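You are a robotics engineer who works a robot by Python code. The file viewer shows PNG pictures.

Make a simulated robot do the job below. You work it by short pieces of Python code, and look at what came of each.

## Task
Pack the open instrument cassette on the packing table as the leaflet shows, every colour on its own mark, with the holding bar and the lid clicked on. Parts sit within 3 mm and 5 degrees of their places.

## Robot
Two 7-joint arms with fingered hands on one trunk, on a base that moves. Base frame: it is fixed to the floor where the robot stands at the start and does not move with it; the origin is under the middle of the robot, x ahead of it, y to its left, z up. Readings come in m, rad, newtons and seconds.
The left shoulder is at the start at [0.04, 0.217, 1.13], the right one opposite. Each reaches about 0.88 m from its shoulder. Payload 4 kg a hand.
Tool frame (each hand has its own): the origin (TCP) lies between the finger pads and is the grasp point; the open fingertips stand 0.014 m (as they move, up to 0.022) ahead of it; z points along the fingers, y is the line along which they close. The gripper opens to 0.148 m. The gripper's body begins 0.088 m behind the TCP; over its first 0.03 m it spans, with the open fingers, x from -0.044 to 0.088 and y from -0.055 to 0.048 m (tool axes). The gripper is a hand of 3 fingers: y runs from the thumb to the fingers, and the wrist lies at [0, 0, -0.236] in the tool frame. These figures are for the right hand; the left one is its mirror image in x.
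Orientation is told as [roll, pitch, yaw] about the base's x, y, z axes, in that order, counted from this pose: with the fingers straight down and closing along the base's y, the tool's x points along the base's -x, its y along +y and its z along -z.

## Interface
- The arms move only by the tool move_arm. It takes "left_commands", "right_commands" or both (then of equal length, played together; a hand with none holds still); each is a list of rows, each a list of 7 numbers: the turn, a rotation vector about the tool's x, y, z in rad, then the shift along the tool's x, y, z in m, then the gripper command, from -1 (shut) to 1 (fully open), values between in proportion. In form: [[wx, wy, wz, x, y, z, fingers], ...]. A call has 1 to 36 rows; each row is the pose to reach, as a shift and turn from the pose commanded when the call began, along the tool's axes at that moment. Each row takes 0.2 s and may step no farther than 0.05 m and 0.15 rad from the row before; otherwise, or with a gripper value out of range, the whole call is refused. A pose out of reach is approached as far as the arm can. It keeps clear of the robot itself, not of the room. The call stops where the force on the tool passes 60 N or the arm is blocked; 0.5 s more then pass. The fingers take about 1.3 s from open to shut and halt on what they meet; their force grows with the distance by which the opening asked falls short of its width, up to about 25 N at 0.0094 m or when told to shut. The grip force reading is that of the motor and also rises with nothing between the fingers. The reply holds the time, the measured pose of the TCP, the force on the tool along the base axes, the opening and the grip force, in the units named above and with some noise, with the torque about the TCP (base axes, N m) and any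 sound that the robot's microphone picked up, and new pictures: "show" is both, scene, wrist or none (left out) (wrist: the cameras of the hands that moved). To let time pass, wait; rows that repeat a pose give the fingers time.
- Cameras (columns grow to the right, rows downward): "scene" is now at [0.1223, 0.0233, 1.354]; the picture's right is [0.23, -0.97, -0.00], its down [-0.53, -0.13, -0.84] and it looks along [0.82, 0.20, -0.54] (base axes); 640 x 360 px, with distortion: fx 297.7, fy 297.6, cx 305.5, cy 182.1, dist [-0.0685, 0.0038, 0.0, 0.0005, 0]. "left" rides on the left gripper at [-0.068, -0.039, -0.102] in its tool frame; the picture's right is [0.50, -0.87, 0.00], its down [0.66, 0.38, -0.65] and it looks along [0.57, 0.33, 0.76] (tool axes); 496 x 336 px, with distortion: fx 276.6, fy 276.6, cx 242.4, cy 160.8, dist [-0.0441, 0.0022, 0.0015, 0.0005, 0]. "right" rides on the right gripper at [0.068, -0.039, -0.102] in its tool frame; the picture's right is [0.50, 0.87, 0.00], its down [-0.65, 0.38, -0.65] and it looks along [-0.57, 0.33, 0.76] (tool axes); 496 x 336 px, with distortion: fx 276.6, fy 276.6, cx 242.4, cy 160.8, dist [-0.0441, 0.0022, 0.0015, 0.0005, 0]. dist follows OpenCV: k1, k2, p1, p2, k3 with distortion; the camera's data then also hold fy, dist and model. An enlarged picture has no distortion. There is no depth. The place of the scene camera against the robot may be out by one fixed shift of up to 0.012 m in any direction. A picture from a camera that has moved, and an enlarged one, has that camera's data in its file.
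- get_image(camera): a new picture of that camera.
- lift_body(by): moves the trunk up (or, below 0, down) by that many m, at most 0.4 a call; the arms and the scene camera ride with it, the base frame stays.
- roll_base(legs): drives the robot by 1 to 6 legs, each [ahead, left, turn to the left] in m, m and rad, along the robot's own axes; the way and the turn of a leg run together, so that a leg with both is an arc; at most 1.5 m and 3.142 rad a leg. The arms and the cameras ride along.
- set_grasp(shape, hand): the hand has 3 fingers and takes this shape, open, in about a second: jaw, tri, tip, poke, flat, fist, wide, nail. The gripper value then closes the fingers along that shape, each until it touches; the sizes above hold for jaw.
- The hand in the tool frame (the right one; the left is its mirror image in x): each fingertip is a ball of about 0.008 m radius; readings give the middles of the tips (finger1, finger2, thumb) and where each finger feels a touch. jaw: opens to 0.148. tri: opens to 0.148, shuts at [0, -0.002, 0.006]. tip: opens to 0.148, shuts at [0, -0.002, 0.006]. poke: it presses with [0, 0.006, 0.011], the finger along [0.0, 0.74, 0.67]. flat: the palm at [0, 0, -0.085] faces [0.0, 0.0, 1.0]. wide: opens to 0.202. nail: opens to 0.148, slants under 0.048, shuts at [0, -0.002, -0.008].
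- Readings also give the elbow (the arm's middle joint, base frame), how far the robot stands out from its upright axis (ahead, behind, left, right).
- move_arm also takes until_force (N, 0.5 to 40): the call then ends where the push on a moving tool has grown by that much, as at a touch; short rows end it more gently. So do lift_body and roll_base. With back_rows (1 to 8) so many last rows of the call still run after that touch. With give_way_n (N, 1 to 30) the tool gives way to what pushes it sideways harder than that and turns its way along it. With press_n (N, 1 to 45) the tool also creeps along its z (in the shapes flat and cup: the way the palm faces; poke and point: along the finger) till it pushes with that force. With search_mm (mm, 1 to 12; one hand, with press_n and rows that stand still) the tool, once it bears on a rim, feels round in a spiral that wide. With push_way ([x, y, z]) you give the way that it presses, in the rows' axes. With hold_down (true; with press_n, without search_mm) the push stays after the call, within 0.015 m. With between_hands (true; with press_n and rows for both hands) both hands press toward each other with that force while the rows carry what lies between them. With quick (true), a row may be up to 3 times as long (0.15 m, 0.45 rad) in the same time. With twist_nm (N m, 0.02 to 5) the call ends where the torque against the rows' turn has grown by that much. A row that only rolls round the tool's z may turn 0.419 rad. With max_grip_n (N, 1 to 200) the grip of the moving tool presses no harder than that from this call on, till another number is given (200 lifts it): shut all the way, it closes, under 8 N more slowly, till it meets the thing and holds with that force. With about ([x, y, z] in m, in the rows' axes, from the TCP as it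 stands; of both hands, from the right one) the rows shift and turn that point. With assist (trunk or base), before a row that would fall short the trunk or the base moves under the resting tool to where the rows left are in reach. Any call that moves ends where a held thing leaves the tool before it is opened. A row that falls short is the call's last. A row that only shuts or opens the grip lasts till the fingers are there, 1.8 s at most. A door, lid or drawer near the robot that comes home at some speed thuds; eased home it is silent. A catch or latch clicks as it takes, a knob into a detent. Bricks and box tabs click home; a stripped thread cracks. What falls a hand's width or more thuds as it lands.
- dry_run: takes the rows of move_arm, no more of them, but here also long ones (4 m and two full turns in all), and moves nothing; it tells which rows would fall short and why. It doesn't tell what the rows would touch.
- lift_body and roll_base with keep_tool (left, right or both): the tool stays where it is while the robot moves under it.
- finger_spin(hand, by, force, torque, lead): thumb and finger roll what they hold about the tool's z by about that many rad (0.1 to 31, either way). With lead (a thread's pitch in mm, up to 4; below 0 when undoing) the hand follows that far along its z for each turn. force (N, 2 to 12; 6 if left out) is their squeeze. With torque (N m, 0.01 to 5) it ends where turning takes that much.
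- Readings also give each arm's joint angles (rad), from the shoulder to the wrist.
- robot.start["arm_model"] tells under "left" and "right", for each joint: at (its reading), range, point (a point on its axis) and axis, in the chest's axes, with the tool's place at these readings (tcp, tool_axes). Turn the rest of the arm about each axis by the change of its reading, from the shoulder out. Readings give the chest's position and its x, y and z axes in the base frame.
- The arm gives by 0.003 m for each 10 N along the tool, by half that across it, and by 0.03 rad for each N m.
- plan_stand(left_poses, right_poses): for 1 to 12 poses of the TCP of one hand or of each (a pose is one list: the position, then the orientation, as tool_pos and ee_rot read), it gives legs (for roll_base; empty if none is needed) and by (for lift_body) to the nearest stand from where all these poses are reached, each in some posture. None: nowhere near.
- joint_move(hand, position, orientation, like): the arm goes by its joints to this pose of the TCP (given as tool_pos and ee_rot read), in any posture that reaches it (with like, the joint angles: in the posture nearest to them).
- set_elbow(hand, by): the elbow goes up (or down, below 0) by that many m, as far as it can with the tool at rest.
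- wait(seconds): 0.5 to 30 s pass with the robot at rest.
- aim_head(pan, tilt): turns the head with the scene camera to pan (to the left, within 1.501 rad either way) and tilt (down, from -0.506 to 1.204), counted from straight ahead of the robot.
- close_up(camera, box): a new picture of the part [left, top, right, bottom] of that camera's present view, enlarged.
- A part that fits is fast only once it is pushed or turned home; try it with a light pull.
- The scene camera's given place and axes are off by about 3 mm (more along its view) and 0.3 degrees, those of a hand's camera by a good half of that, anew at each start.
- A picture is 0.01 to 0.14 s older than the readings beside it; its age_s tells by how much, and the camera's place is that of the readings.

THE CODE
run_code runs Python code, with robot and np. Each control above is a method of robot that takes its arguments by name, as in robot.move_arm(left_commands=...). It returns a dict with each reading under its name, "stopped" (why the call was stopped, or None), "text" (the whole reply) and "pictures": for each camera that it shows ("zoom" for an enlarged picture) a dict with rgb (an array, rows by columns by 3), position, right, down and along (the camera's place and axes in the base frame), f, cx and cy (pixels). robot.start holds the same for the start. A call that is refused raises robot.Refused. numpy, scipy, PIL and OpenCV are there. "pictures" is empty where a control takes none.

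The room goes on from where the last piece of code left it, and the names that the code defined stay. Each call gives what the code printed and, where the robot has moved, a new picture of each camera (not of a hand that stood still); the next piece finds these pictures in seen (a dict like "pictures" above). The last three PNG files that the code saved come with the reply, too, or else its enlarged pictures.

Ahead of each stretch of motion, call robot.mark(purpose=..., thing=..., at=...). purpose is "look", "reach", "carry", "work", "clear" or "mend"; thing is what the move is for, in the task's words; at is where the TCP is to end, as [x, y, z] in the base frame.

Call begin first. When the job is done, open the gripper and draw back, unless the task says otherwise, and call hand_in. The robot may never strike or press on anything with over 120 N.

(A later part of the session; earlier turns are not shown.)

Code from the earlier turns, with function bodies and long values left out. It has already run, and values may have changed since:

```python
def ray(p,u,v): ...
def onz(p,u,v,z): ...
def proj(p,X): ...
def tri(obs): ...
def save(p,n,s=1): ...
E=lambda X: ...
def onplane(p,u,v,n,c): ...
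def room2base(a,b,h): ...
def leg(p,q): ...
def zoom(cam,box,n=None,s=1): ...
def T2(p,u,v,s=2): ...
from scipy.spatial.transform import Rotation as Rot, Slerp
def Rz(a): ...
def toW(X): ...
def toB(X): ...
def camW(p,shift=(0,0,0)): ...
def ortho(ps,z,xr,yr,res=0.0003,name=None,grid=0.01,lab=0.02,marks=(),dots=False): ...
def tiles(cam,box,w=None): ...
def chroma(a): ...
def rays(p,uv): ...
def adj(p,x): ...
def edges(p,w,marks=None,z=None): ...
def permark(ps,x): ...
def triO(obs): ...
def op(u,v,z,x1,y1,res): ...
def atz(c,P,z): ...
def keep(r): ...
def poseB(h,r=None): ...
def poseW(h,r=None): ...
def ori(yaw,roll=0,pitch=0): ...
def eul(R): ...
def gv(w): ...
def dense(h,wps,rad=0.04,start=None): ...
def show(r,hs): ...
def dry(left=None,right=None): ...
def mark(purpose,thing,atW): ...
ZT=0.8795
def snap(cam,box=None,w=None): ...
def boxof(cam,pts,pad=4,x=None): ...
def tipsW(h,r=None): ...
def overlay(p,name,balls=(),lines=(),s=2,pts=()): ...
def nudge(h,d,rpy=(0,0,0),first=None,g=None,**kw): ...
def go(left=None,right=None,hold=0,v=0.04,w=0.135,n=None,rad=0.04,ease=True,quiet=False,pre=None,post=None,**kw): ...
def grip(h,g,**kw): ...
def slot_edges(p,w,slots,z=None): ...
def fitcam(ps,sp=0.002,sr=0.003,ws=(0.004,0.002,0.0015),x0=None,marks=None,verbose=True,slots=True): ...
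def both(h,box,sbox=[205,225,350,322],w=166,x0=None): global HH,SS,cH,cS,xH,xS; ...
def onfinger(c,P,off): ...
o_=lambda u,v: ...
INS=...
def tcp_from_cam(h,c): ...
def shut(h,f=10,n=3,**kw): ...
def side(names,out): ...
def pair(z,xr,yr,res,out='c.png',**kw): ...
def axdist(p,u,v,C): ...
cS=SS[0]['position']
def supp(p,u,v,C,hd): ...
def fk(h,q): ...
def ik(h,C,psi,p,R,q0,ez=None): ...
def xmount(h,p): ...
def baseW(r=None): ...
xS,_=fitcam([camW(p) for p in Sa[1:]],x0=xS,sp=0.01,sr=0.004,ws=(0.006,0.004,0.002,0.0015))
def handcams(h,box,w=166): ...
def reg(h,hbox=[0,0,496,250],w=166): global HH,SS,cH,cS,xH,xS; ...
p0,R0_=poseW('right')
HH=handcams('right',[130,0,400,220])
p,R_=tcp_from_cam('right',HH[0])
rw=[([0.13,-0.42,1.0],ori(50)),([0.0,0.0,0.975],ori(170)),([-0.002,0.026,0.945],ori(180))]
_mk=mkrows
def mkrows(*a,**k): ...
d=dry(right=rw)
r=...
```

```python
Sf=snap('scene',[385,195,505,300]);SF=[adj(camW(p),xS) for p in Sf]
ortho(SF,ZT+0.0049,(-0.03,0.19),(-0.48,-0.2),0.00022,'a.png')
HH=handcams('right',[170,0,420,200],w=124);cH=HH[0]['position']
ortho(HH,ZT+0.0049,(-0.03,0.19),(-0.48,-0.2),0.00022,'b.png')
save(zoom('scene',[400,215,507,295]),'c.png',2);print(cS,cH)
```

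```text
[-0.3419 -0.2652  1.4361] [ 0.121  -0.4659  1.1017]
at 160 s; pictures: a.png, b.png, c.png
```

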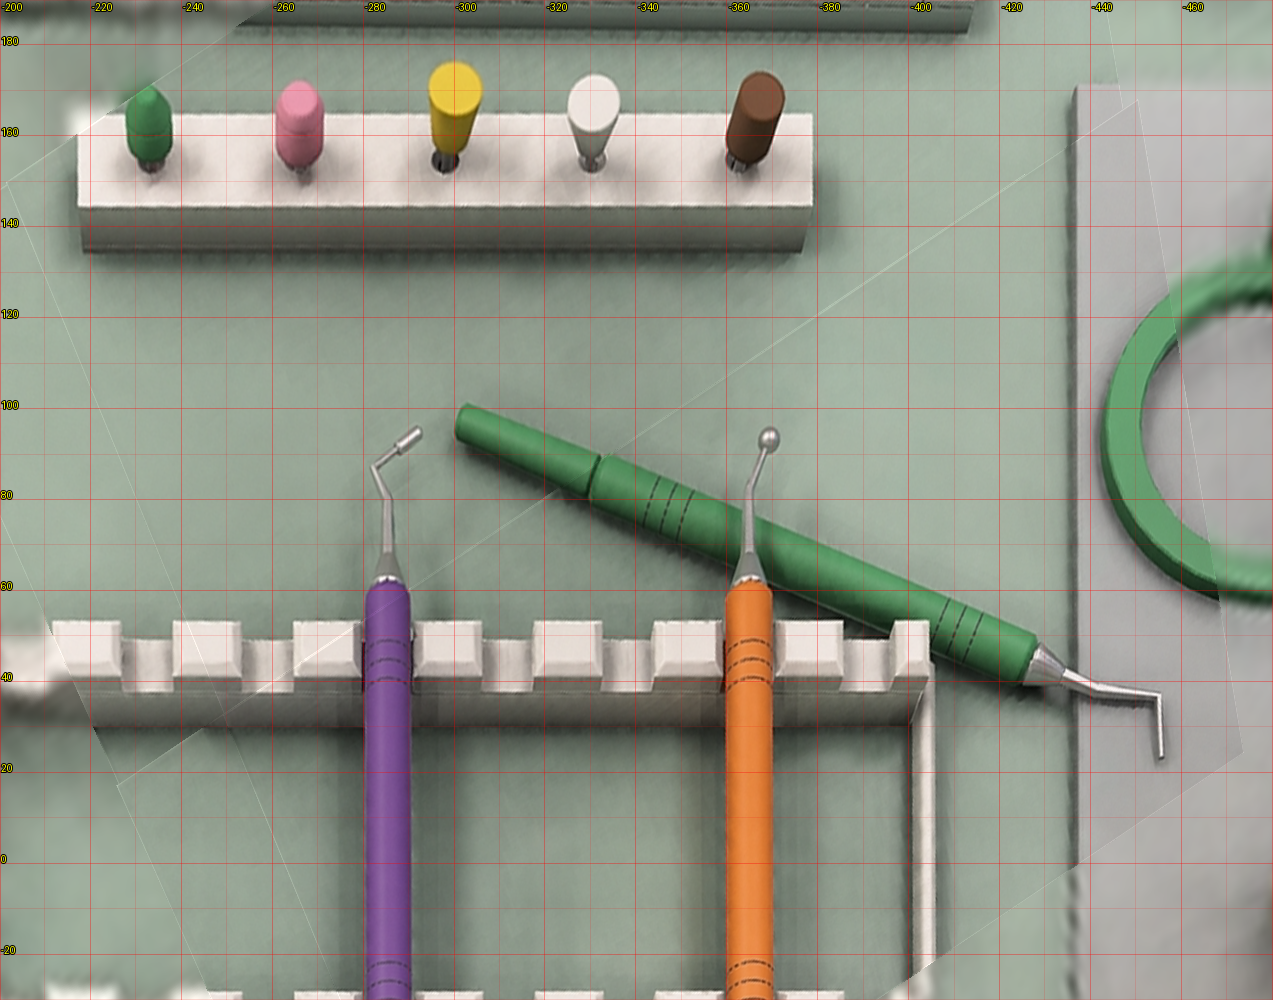

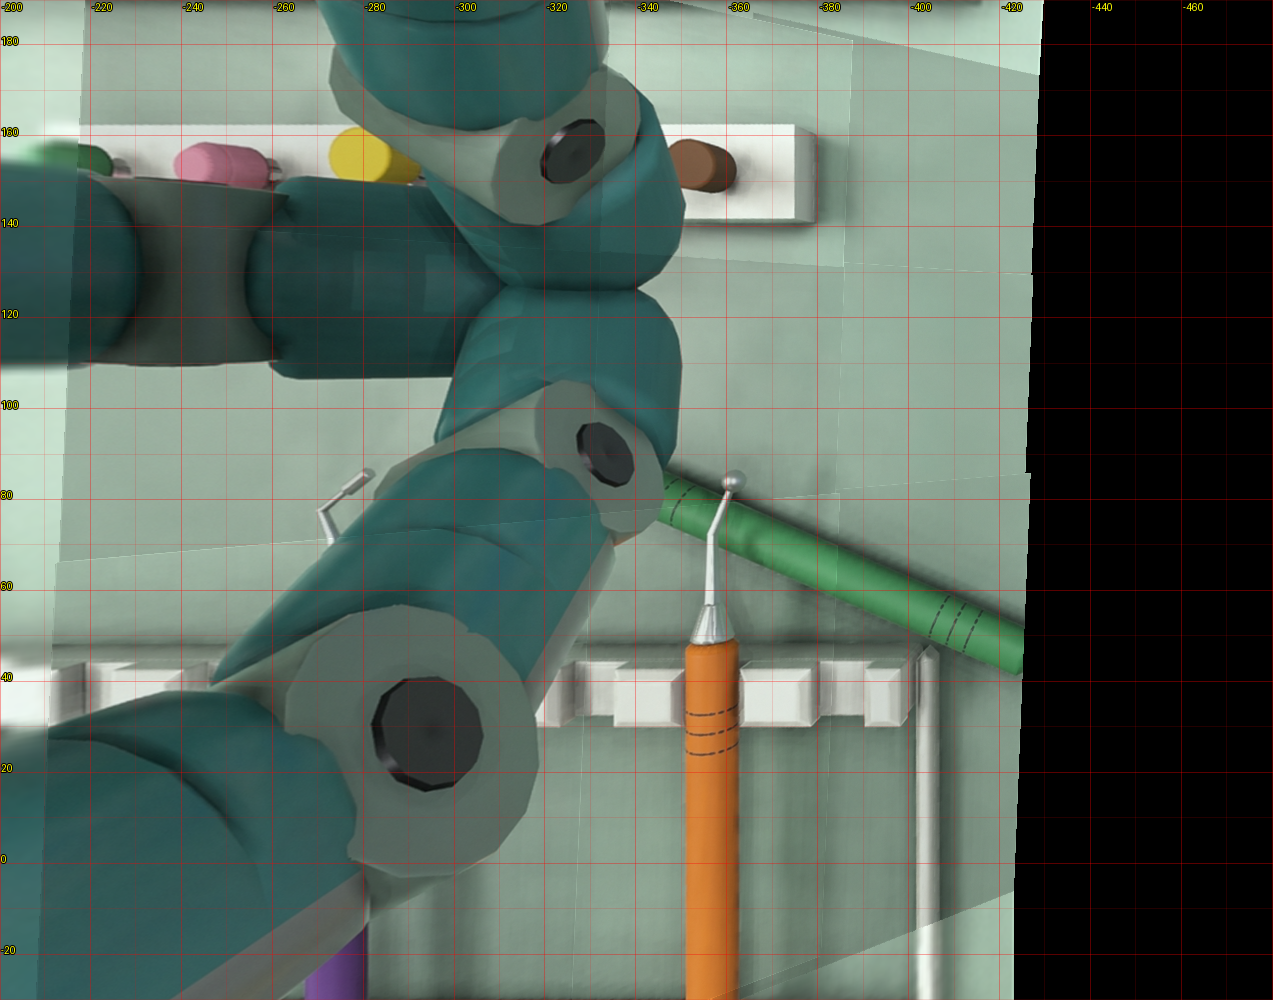

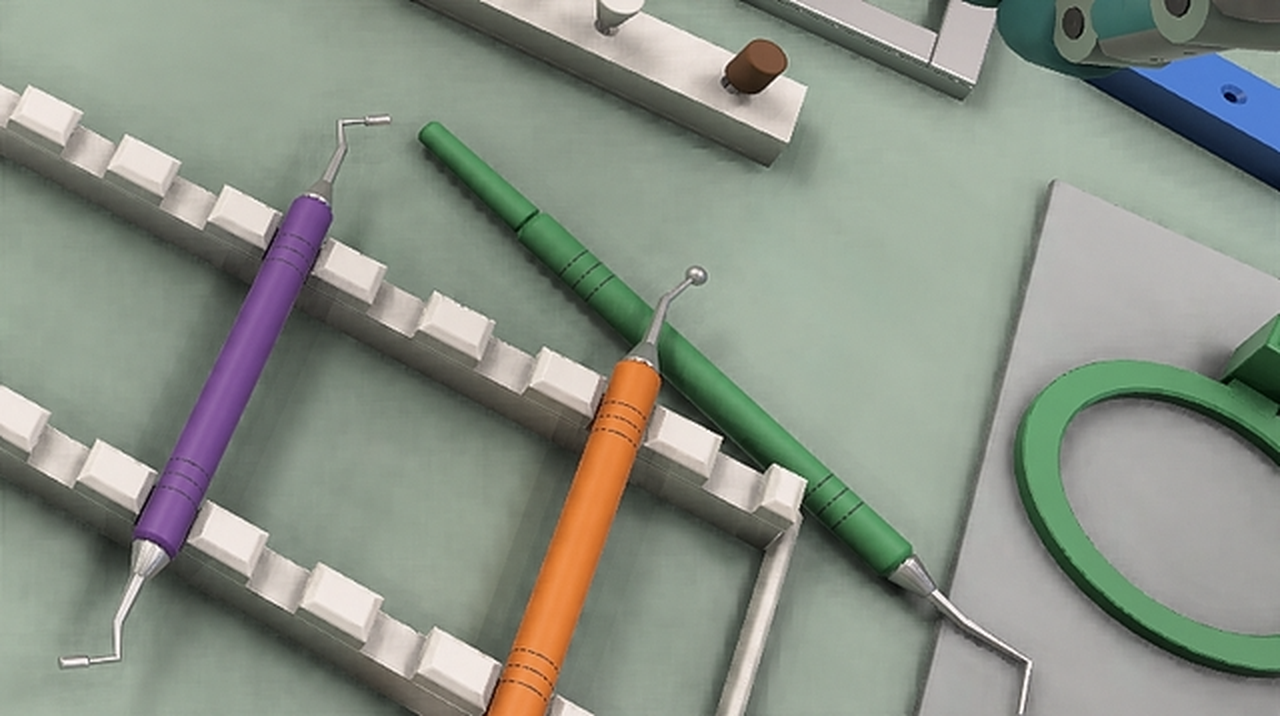

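```python
pg=INS['orange']+np.array([0,0.0045,0.0072])
mark('mend','orange instrument',pg)
lw=[([-0.12,-0.15,1.02],ori(15),gv(0.028)),(pg+[0,0,0.085],ori(0)),(pg+[0,0,0.035],ori(0))]
rw=[([0.17,-0.70,1.0],ori(0),gv(0.022))]
d=dry(left=lw,right=rw)
if 'every row' in d['text']:
    r=go(left=lw,right=rw,hold=1,rad=0.05)
    HH=handcams('left',[100,0,400,230]);cH=HH[0]['position'];p,R_=tcp_from_cam('left',HH[0]);print(p,eul(R_),cH)
    ortho(HH,0.8962,(-0.1,0.08),(-0.42,-0.31),0.0002,'a.png',marks=[INS['orange'][:2]])
```

```text
19 left hand would fall short: row 15, 16, 17, 18, 19 (row 15: joint 2 at its end (1 is at the shoulder); short by 0.016 m and 0.017 rad; no clear posture reaches the last pose from here; it does with the base 0.0 m ahead and -0.1 to the left; it does with the tool turned by [0.506, -0.157, 0.0] rad about the base axes; with assist the robot looks for a place from which the rows are in reach)
left fingertips at the last pose, as now bent (base frame): [[0.897, 0.57, 0.932], [0.927, 0.561, 0.932], [0.921, 0.591, 0.932]]
right fingertips at the last pose, as now bent (base frame): [[0.858, 0.946, 0.994], [0.846, 0.95, 0.994], [0.855, 0.959, 0.995]]
at 160 s; pictures: scene
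```

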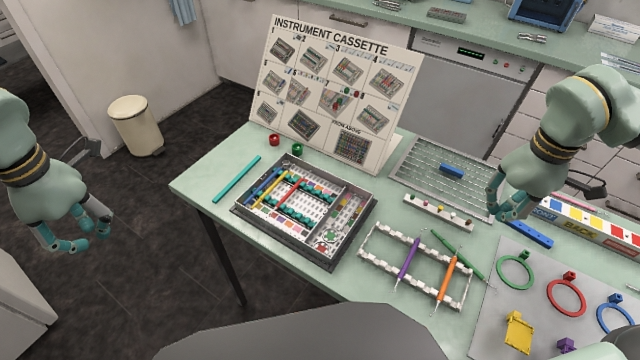

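```python
pg=INS['orange']+np.array([0,-0.007,0.0085])
mark('mend','orange instrument',pg)
rw=[(pg+[0.01,0,0.075],ori(170),gv(0.027)),(pg+[0,0,0.035],ori(180))]
d=dry(right=rw)
if 'every row' in d['text']:
    r=go(right=rw,hold=1,rad=0.03)
    HH=handcams('right',[100,0,400,230]);cH=HH[0]['position'];p,R_=tcp_from_cam('right',HH[0]);print(p,eul(R_),cH)
    ortho(HH,0.8962,(-0.1,0.08),(-0.42,-0.31),0.0002,'a.png',marks=[INS['orange'][:2]])
```

```text
18 right hand would fall short: row 16, 17, 18 (row 16: joint 4 at its end (1 is at the shoulder); short by 0.004 m and 0.017 rad; the last pose is in reach with the trunk moved by 0.05 m; with assist the robot looks for a place from which the rows are in reach)
right fingertips at the last pose, as now bent (base frame): [[0.912, 0.589, 0.933], [0.923, 0.586, 0.933], [0.914, 0.577, 0.934]]
at 160 s; pictures: scene
```

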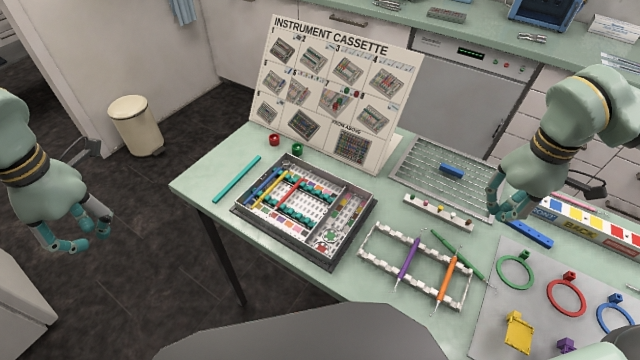

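```python
Ro=Rot.from_euler('y',8,degrees=True).as_matrix()@ori(180)
pg=INS['orange']+Ro@np.array([0,0.007,-0.008])
rw=[(pg+[0.015,0,0.075],Rot.from_euler('y',8,degrees=True).as_matrix()@ori(170),gv(0.027)),(pg+[0,0,0.035],Ro)]
d=dry(right=rw+[(pg,Ro)])
if 'every row' in d['text']:
    r=go(right=rw,hold=1,rad=0.03)
    HH=handcams('right',[100,0,400,230]);cH=HH[0]['position'];p,R_=tcp_from_cam('right',HH[0]);print(p,eul(R_),cH)
    ortho(HH,0.8962,(-0.1,0.08),(-0.42,-0.31),0.0002,'a.png',marks=[INS['orange'][:2]])
```

```text
19 every row is in reach
right fingertips at the last pose, as now bent (base frame): [[0.912, 0.589, 0.897], [0.923, 0.586, 0.898], [0.914, 0.577, 0.898]]
t 165.0 stopped: None
  right W mm [   2.3 -368.8  938.5] rpy [  0.    -7.96 179.9 ] F [ 0.6 -1.  -0.7] w 0.0263 grip 0.1 q [0.909, 1.395, -1.117, 2.428, -2.222, 1.798, -0.333]
    tips [[0.0184, 0.0114, 0.0065], [-0.0181, 0.0112, 0.006], [-0.0004, -0.0206, 0.0063]]
  | right joints allow a turn about the tool's z of: [3.84, -2.618]
[ 0.0002 -0.3691  0.9376] [   0.1842   -7.9201 -179.9018] [ 0.0815 -0.3297  1.0291]
at 165 s; pictures: scene, right, a.png
```

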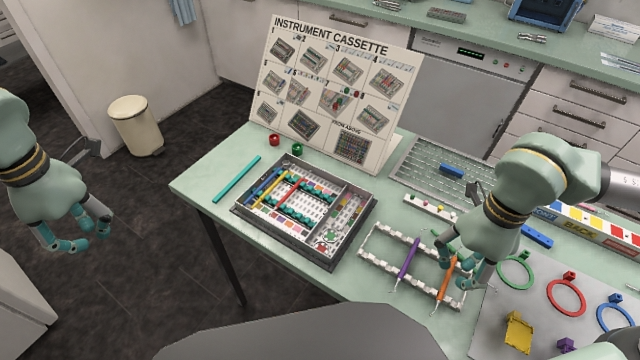

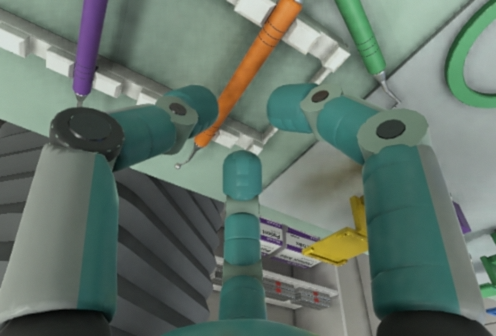

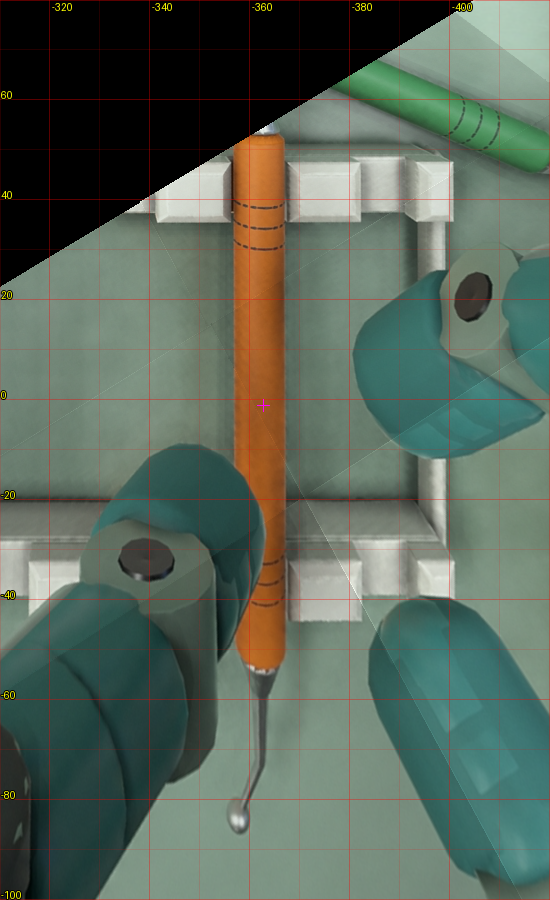

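```python
r=nudge('right',[-7,-0.2,-32.5],first=-10,g=gv(0.0235),until_force=3,v=0.007)
r=shut('right',8,n=4)
HH=handcams('right',[100,0,400,230]);cH=HH[0]['position'];p,R_=tcp_from_cam('right',HH[0]);print(p,eul(R_),cH)
ortho(HH,0.8962,(-0.1,0.08),(-0.42,-0.31),0.0002,'a.png',marks=[INS['orange'][:2]])
```

```text
t 167.2 stopped: None
  right W mm [  -5.7 -369.7  907.3] rpy [  -0.06   -7.79 -179.98] F [ 0.3 -0.   0.2] w 0.0243 grip 0.0 q [0.869, 1.377, -1.206, 2.423, -2.288, 1.698, -0.271]
    tips [[0.018, 0.0094, 0.0063], [-0.017, 0.0104, 0.0062], [-0.0003, -0.02, 0.0062]]
  | right joints allow a turn about the tool's z of: [3.316, -2.793]
t 169.2 stopped: None
  right W mm [  -5.4 -369.4  907.6] rpy [  -0.06   -7.79 -179.98] F [0.1 0.7 0.3] w 0.0066 grip 4.3 q [0.869, 1.377, -1.206, 2.423, -2.288, 1.7, -0.272]
    tips [[0.0054, 0.0052, 0.0063], [-0.0062, 0.0041, 0.0058], [0.0001, -0.0139, 0.0061]]
  | left_mean force: [0.01, 0.15, -0.02]
  | right_mean force: [-0.24, -0.26, 0.66]
  | right_touch: [-, -, [-0.0002, -0.0097, 0.0086]]
  | right joints allow a turn about the tool's z of: [3.316, -2.793]
[-0.0081 -0.369   0.907 ] [   0.0956   -7.8911 -179.9439] [ 0.0732 -0.3298  0.9986]
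at 169 s; pictures: scene, right, a.png
```

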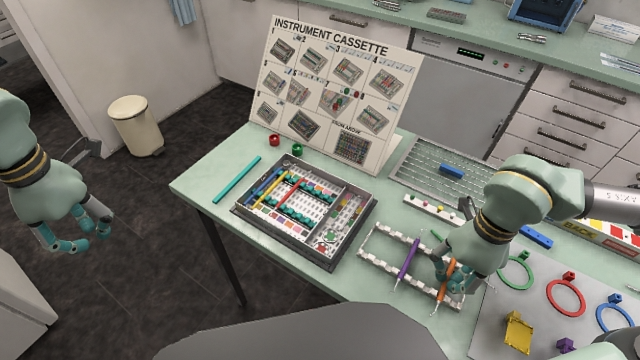

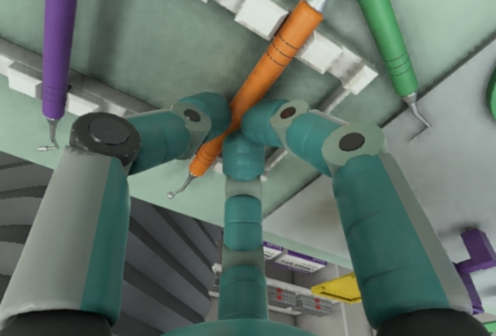

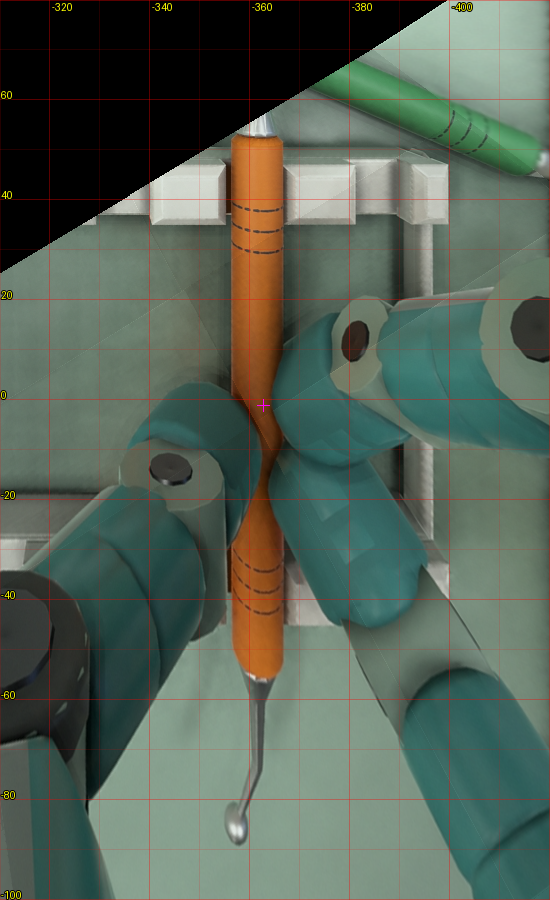

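```python
p0,R0_=poseW('right');d=np.array([0,0.1296,0])
mark('mend','orange instrument',p0+d)
r=go(right=[(p0+[0,0,0.022],None),(p0+d+[0,0,0.022],None),(p0+d+[0,0,0.010],None)],v=0.02,rad=0.008,hold=1)
HH=handcams('right',[100,0,400,230]);cH=HH[0]['position'];p,R_=tcp_from_cam('right',HH[0]);print(p,eul(R_),cH)
ortho(HH,p[2]-0.0108,(-0.1,0.08),(-0.29,-0.18),0.0002,'t1.png');ortho(HH,0.8985,(-0.1,0.08),(-0.29,-0.18),0.0002,'t2.png');side(['t1.png','t2.png'],'a.png')
```

```text
t 172.3 stopped: stopped in row 11 (right hand): the held thing left the tool; the commanded pose is now the measured one
  right W mm [  -3.7 -240.8  916.7] rpy [   0.     -7.79 -179.98] F [ 0.  -0.1 -1.1] w 0.0001 grip 2.2 q [1.054, 0.972, -1.23, 2.21, -2.374, 1.96, -0.234]
    tips [[0.0059, 0.0028, 0.0064], [-0.0071, 0.0026, 0.0066], [-0.0003, -0.0105, 0.0064]]
  | right joints allow a turn about the tool's z of: [3.665, -2.967]
  | stopped in row 11 (right hand): the held thing left the tool; the commanded pose is now the measured one
[-0.0068 -0.2413  0.9156] [  0.1471  -7.8414 179.9992] [ 0.0745 -0.202   1.0072]
at 172 s; pictures: scene, right, a.png
```

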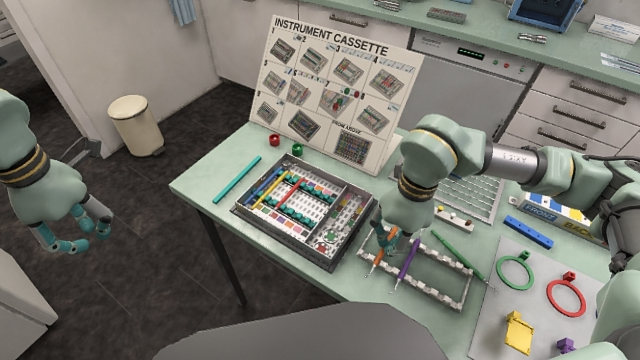

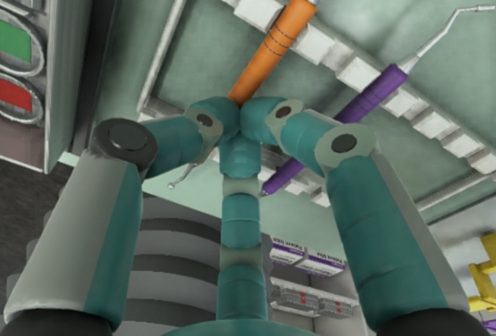

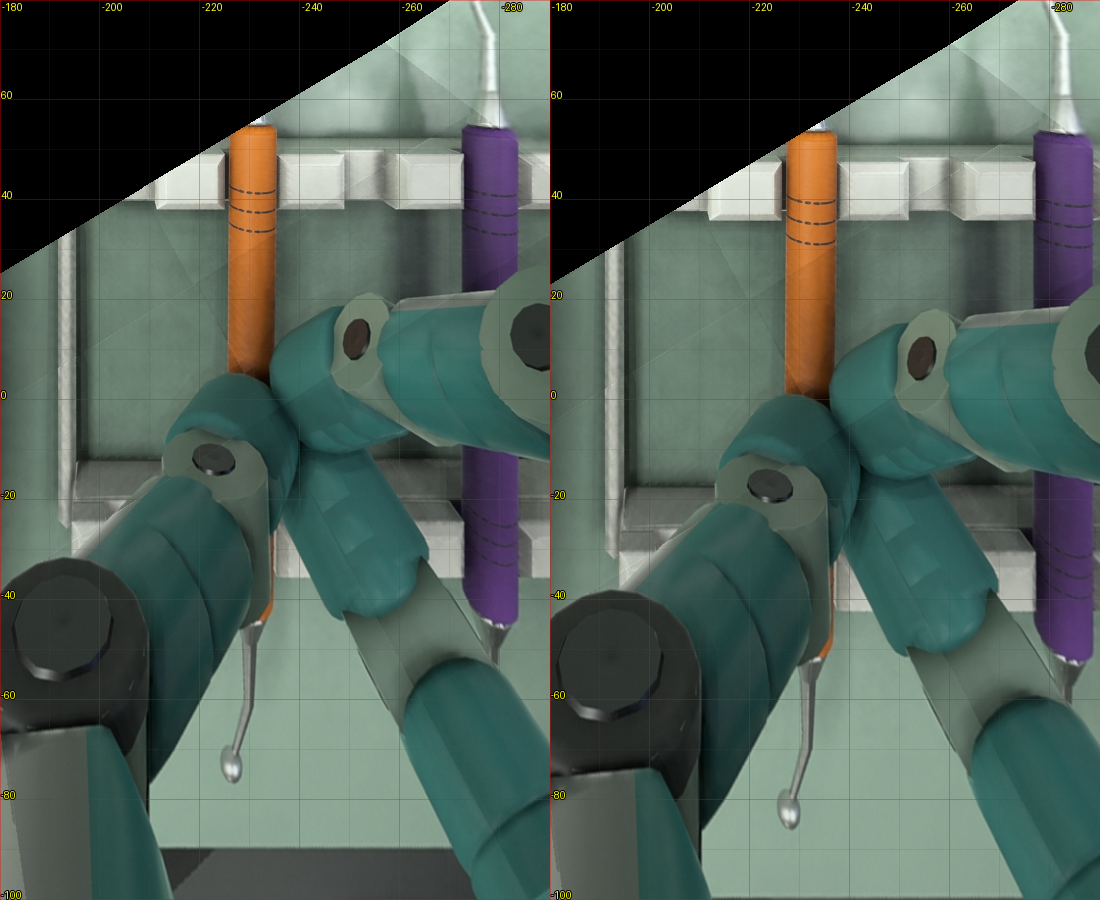

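```python
p0,R0_=poseW('right')
pg=np.array([0.086,-0.3423,ZT+0.0147])
mark('mend','green instrument',pg)
rw=[(p0+[0.005,0,0.04],None),(pg+[0,0,0.06],ori(127.4),gv(0.022)),(pg+[0,0,0.03],ori(127.4))]
d=dry(right=rw+[(pg,None)])
if 'every row' in d['text']:
    r=go(right=rw,hold=1,rad=0.02)
    HH=handcams('right',[100,0,420,230]);cH=HH[0]['position'];p,R_=tcp_from_cam('right',HH[0]);print(p,eul(R_),cH)
    ortho(HH,ZT+0.0049,(0.0,0.18),(-0.44,-0.24),0.0002,'a.png')
    Sf=snap('scene',[360,195,505,300]);SF=[adj(camW(p),xS) for p in Sf]
    ortho(SF,0.8962,(-0.1,0.19),(-0.48,-0.18),0.0003,'b.png')
```

```text
12 every row is in reach
right fingertips at the last pose, as now bent (base frame): [[0.829, 0.591, 0.888], [0.833, 0.578, 0.888], [0.819, 0.581, 0.888]]
t 175.0 stopped: None
  right W mm [  87.2 -340.1  923.7] rpy [  0.    -0.11 127.48] F [0.  0.6 0.2] w 0.0224 grip 0.1 q [0.892, 1.304, -1.063, 2.204, -2.396, 1.874, 0.403]
    tips [[0.0172, 0.0101, 0.0069], [-0.0169, 0.0099, 0.006], [0.0002, -0.0193, 0.0057]]
  | right joints allow a turn about the tool's z of: [2.967, -3.491]
[ 0.0856 -0.3398  0.922 ] [  0.2179  -0.0571 127.4894] [ 0.1583 -0.3698  1.0238]
at 175 s; pictures: scene, right, a.png, b.png
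```

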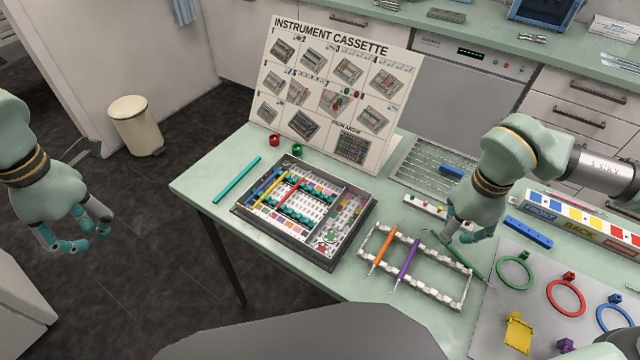

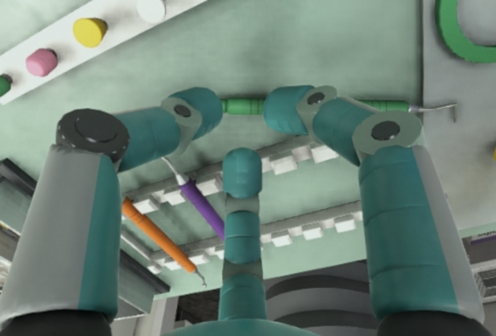

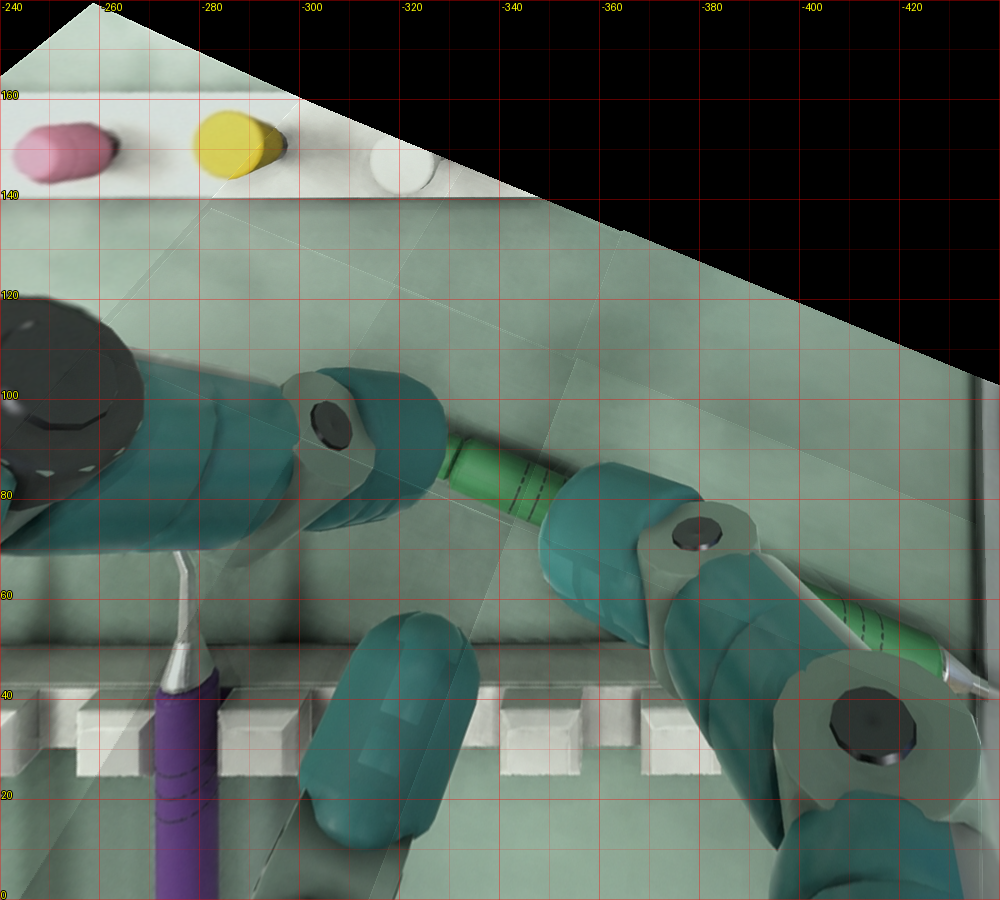

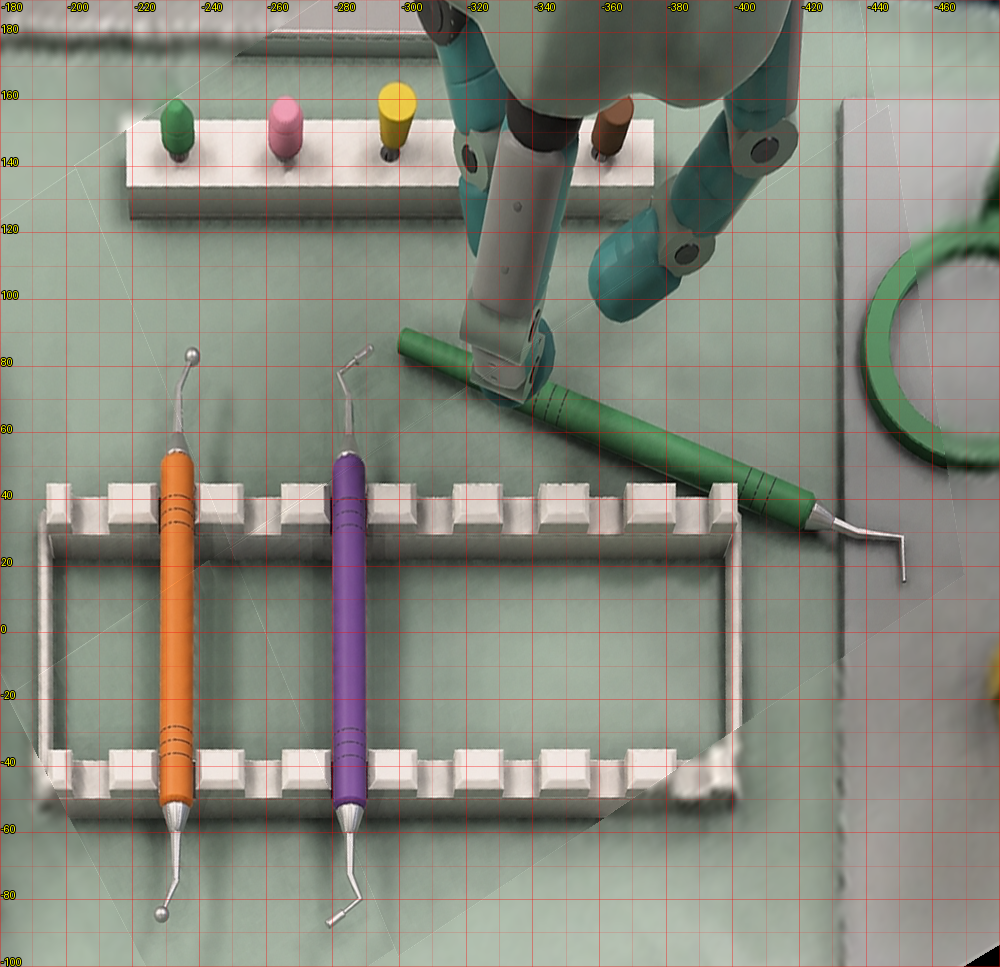

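```python
r=nudge('right',[0.3,0,-32],until_force=3,v=0.006)
if abs(poseW('right')[0][2]-0.895)<0.003:
    r=shut('right',3,n=4)
    r=nudge('right',[18.3,23.5,1.5],(0,0,12.6),v=0.005,w=0.04,hold=1)
HH=handcams('right',[100,0,496,230]);cH=HH[0]['position'];p,R_=tcp_from_cam('right',HH[0]);print(p,eul(R_),cH)
Sf=snap('scene',[390,195,505,290]);SF=[adj(camW(p),xS) for p in Sf]
ortho(SF,ZT+0.0049,(0.0,0.18),(-0.48,-0.24),0.00022,'b.png')
```

```text
t 177.3 stopped: stopped in row 8 (right hand): the force on the tool changed by as much as was asked; the commanded pose now lies on the row's line, as far along as the tool got
  right W mm [  86.4 -341.9  894. ] rpy [ -0.11  -0.11 127.48] F [-0.6 -0.4  0.8] w 0.0228 grip 0.0 q [0.824, 1.285, -1.082, 2.182, -2.431, 1.796, 0.44]
    tips [[0.0172, 0.0101, 0.0069], [-0.0169, 0.0099, 0.006], [0.0002, -0.0193, 0.0057]]
  | right_touch: [-, -, [-0.0001, -0.0197, 0.0152]]
  | right joints allow a turn about the tool's z of: [2.967, -3.491]
  | stopped in row 8 (right hand): the force on the tool changed by as much as was asked; the commanded pose now lies on the row's line, as far along as the tool got
t 178.7 stopped: None
  right W mm [  85.9 -341.8  894.3] rpy [  0.    -0.11 127.48] F [0.  0.  1.5] w 0.0105 grip 3.0 q [0.824, 1.285, -1.082, 2.182, -2.431, 1.799, 0.438]
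    tips [[0.0069, 0.0026, 0.0054], [-0.0146, 0.0071, 0.0062], [-0.0002, -0.012, 0.0046]]
  | left_mean force: [0.18, 0.04, 0.05]
  | right_mean force: [0.08, 0.19, 1.91]
  | right_touch: [[0.0022, 0.0051, 0.0077], [-0.0087, 0.0033, 0.0085], [-0.0061, -0.0094, 0.007]]
  | right joints allow a turn about the tool's z of: [2.967, -3.491]
t 180.9 stopped: None
  right W mm [ 104.3 -316.3  897. ] rpy [ -0.06   0.   140.08] F [0.2 0.1 0. ] w 0.0106 grip 2.9 q [0.908, 1.22, -1.124, 2.086, -2.428, 1.834, 0.166]
    tips [[0.0069, 0.0026, 0.0054], [-0.0128, 0.0081, 0.0054], [-0.0002, -0.012, 0.0046]]
  | right_touch: [[0.0014, 0.0039, 0.0079], [-0.0076, 0.004, 0.0076], [-0.0039, -0.0081, 0.0073]]
  | right joints allow a turn about the tool's z of: [3.142, -3.316]
[ 0.1011 -0.3167  0.8945] [  0.2554  -0.0736 140.248 ] [ 0.1787 -0.3299  0.9962]
at 181 s; pictures: scene, right, b.png
```

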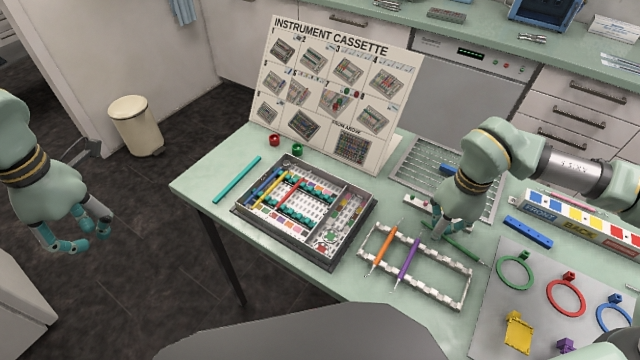

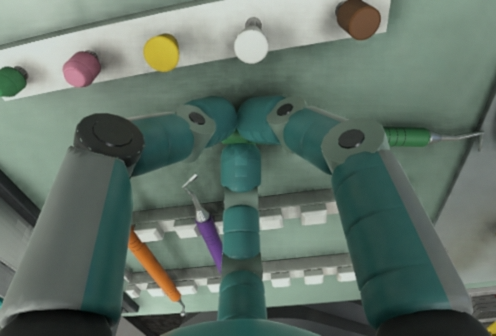

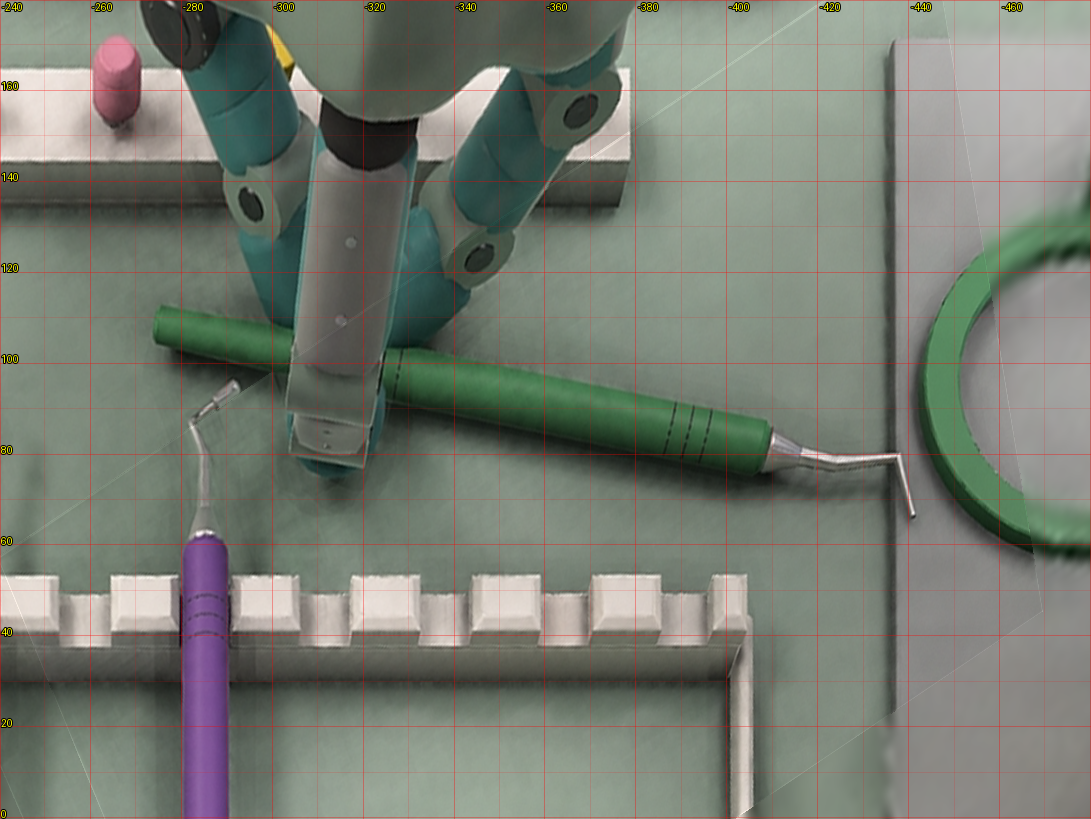

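```python
r=nudge('right',[0,0,-1.5],v=0.005,quiet=True,post={'right':gv(0.021)})
r=nudge('right',[-8.3,-38.8,0.5],(0,0,-1.2),v=0.01,until_force=4)
r=nudge('right',[0,0,-4],v=0.002,until_force=3)
HH=handcams('right',[100,0,496,230]);cH=HH[0]['position'];p,R_=tcp_from_cam('right',HH[0]);print(p,eul(R_),cH)
Sf=snap('scene',[390,195,505,290]);SF=[adj(camW(p),xS) for p in Sf]
ortho(SF,ZT+0.0049,(0.03,0.16),(-0.46,-0.26),0.0002,'b.png');ortho(HH,ZT+0.0049,(0.03,0.16),(-0.46,-0.26),0.0002,'a.png')
```

```text
t 184.0 stopped: None
  right W mm [  95.1 -358.2  895.7] rpy [  0.17  -0.11 138.76] F [0.6 0.7 0.2] w 0.0204 grip 0.1 q [0.829, 1.337, -1.101, 2.161, -2.382, 1.738, 0.213]
    tips [[0.0152, 0.0098, 0.0052], [-0.0167, 0.0092, 0.0054], [0.0004, -0.0174, 0.0059]]
  | right joints allow a turn about the tool's z of: [3.142, -3.316]
t 185.2 stopped: stopped in row 3 (right hand): the force on the tool changed by as much as was asked; the commanded pose now lies on the row's line, as far along as the tool got
  right W mm [  97.2 -357.1  894.5] rpy [  0.17  -0.11 138.76] F [0.3 0.7 0.5] w 0.0207 grip 0.1 q [0.829, 1.335, -1.103, 2.157, -2.382, 1.738, 0.209]
    tips [[0.0152, 0.0098, 0.0052], [-0.0167, 0.0092, 0.0054], [0.0004, -0.0174, 0.0059]]
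  | right_touch: [[0.0152, 0.0074, 0.0152], -, -]
  | right joints allow a turn about the tool's z of: [3.142, -3.316]
  | stopped in row 3 (right hand): the force on the tool changed by as much as was asked; the commanded pose now lies on the row's line, as far along as the tool got
[ 0.0943 -0.3561  0.8925] [  0.4273  -0.0776 138.854 ] [ 0.1718 -0.371   0.9941]
at 185 s; pictures: scene, right, b.png, a.png
```

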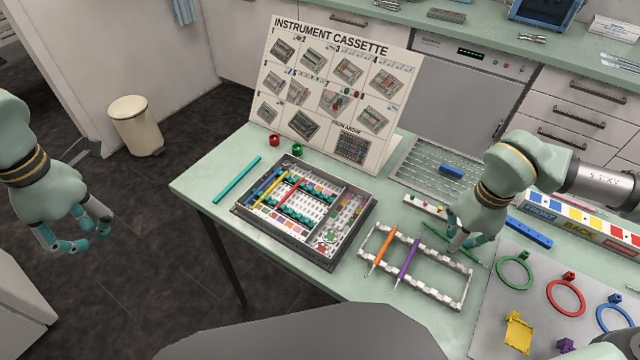

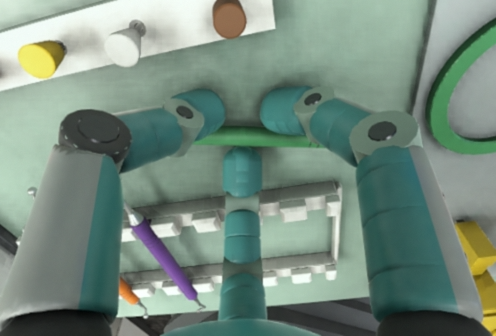

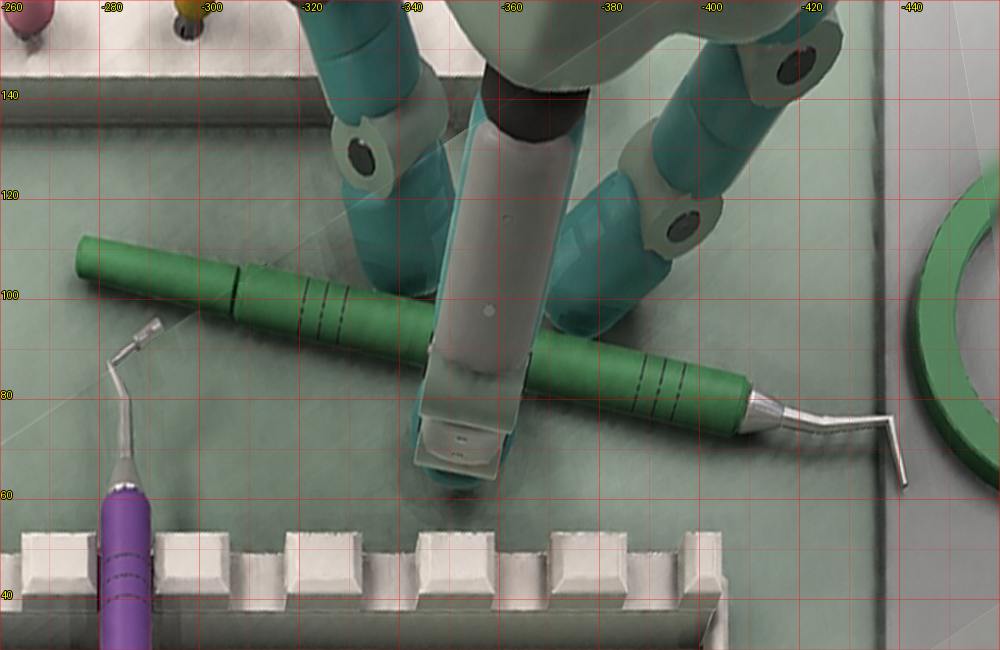

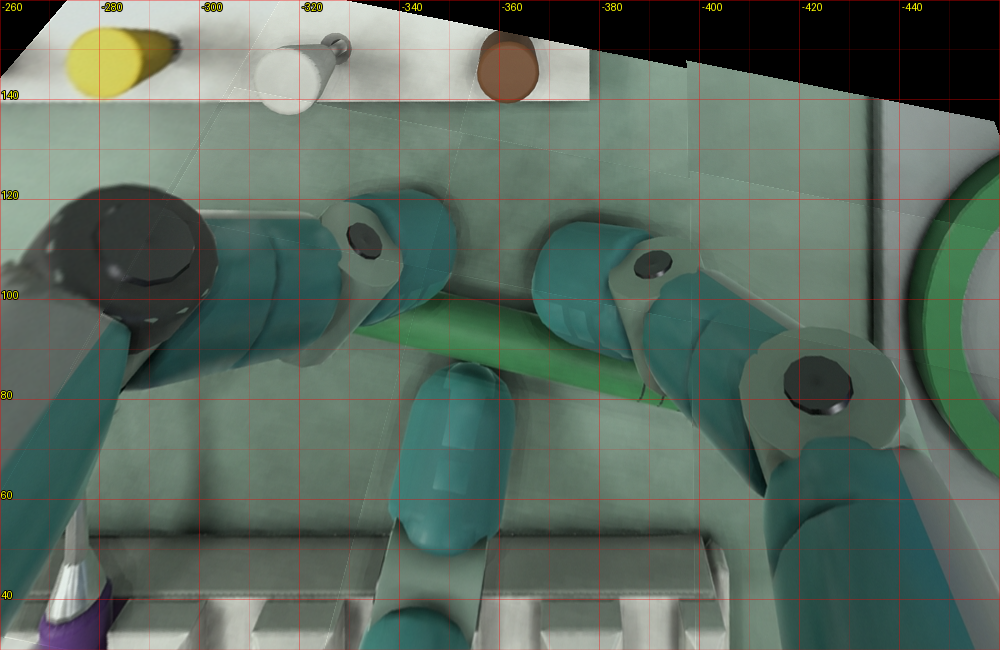

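```python
r=shut('right',3,n=4,press_n=4)
p0,R0_=poseW('right')
pt=np.array([-0.003,0.039,0.9205])
mark('carry','green instrument',pt)
rw=[(p0+[0,0,0.045],ori(142)),(pt+[0,-0.03,0.022],ori(238)),(pt+[0,0,0.012],ori(240))]
d=dry(right=rw)
if 'every row' in d['text'] and r['right_width']>0.006:
    r=go(right=rw,v=0.03,w=0.11,rad=0.02,hold=1)
    reg('right');pair(0.921,(-0.1,0.1),(-0.01,0.07),0.00018)
```

```text
t 186.7 stopped: None
  right W mm [  96.5 -356.3  894. ] rpy [  0.17  -0.11 138.76] F [0.3 0.5 3.3] w 0.0034 grip 2.6 q [0.829, 1.333, -1.101, 2.157, -2.382, 1.738, 0.211]
    tips [[0.0068, 0.004, 0.0062], [-0.0143, 0.0088, 0.0061], [-0.0001, -0.0084, 0.0062]]
  | left_mean force: [-0.19, 0.07, 0.14]
  | right_mean force: [-0.66, 0.07, 4.07]
  | right_touch: [[0.0015, 0.0026, 0.0064], [-0.0109, 0.0061, 0.0103], [-0.0021, -0.0049, 0.0092]]
  | right joints allow a turn about the tool's z of: [3.142, -3.316]
17 every row is in reach
right fingertips at the last pose, as now bent (base frame): [[0.79, 0.193, 0.926], [0.802, 0.211, 0.926], [0.803, 0.189, 0.926]]
at 187 s; pictures: scene, right
```

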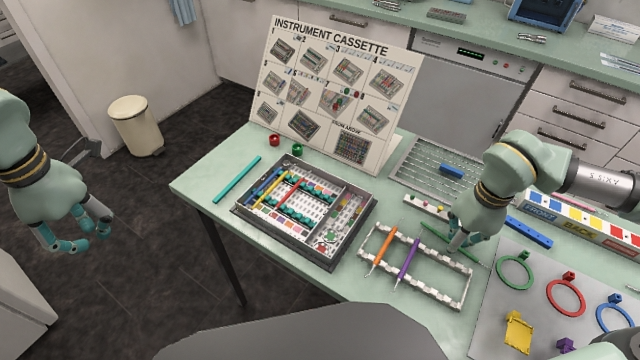

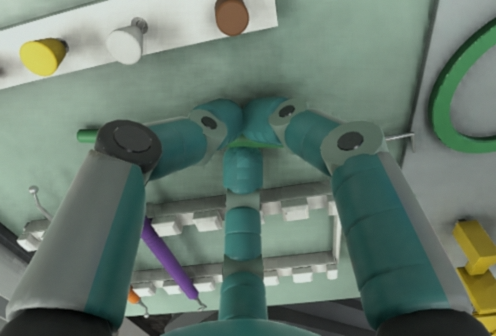

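```python
r=go(right=[(p0+[0,0,0.014],None)],v=0.008,hold=1)
Sf=snap('scene',[390,195,505,290]);SF=[adj(camW(p),xS) for p in Sf]
ortho(SF,ZT+0.0049+0.014,(0.03,0.16),(-0.46,-0.26),0.0002,'b.png')
```

```text
t 187.8 stopped: None
  right W mm [  95.4 -355.5  906.2] rpy [  0.    -0.11 138.71] F [ 0.1 -0.3  0.4] w 0.0026 grip 3.0 q [0.855, 1.339, -1.093, 2.171, -2.374, 1.777, 0.201]
    tips [[0.0068, 0.004, 0.0062], [-0.0143, 0.0088, 0.0061], [-0.0001, -0.0084, 0.0062]]
  | right_touch: [-, [-0.0089, 0.0062, 0.0084], [-0.0007, -0.0027, 0.0076]]
  | right joints allow a turn about the tool's z of: [3.316, -3.316]
at 188 s; pictures: scene, right, b.png
```

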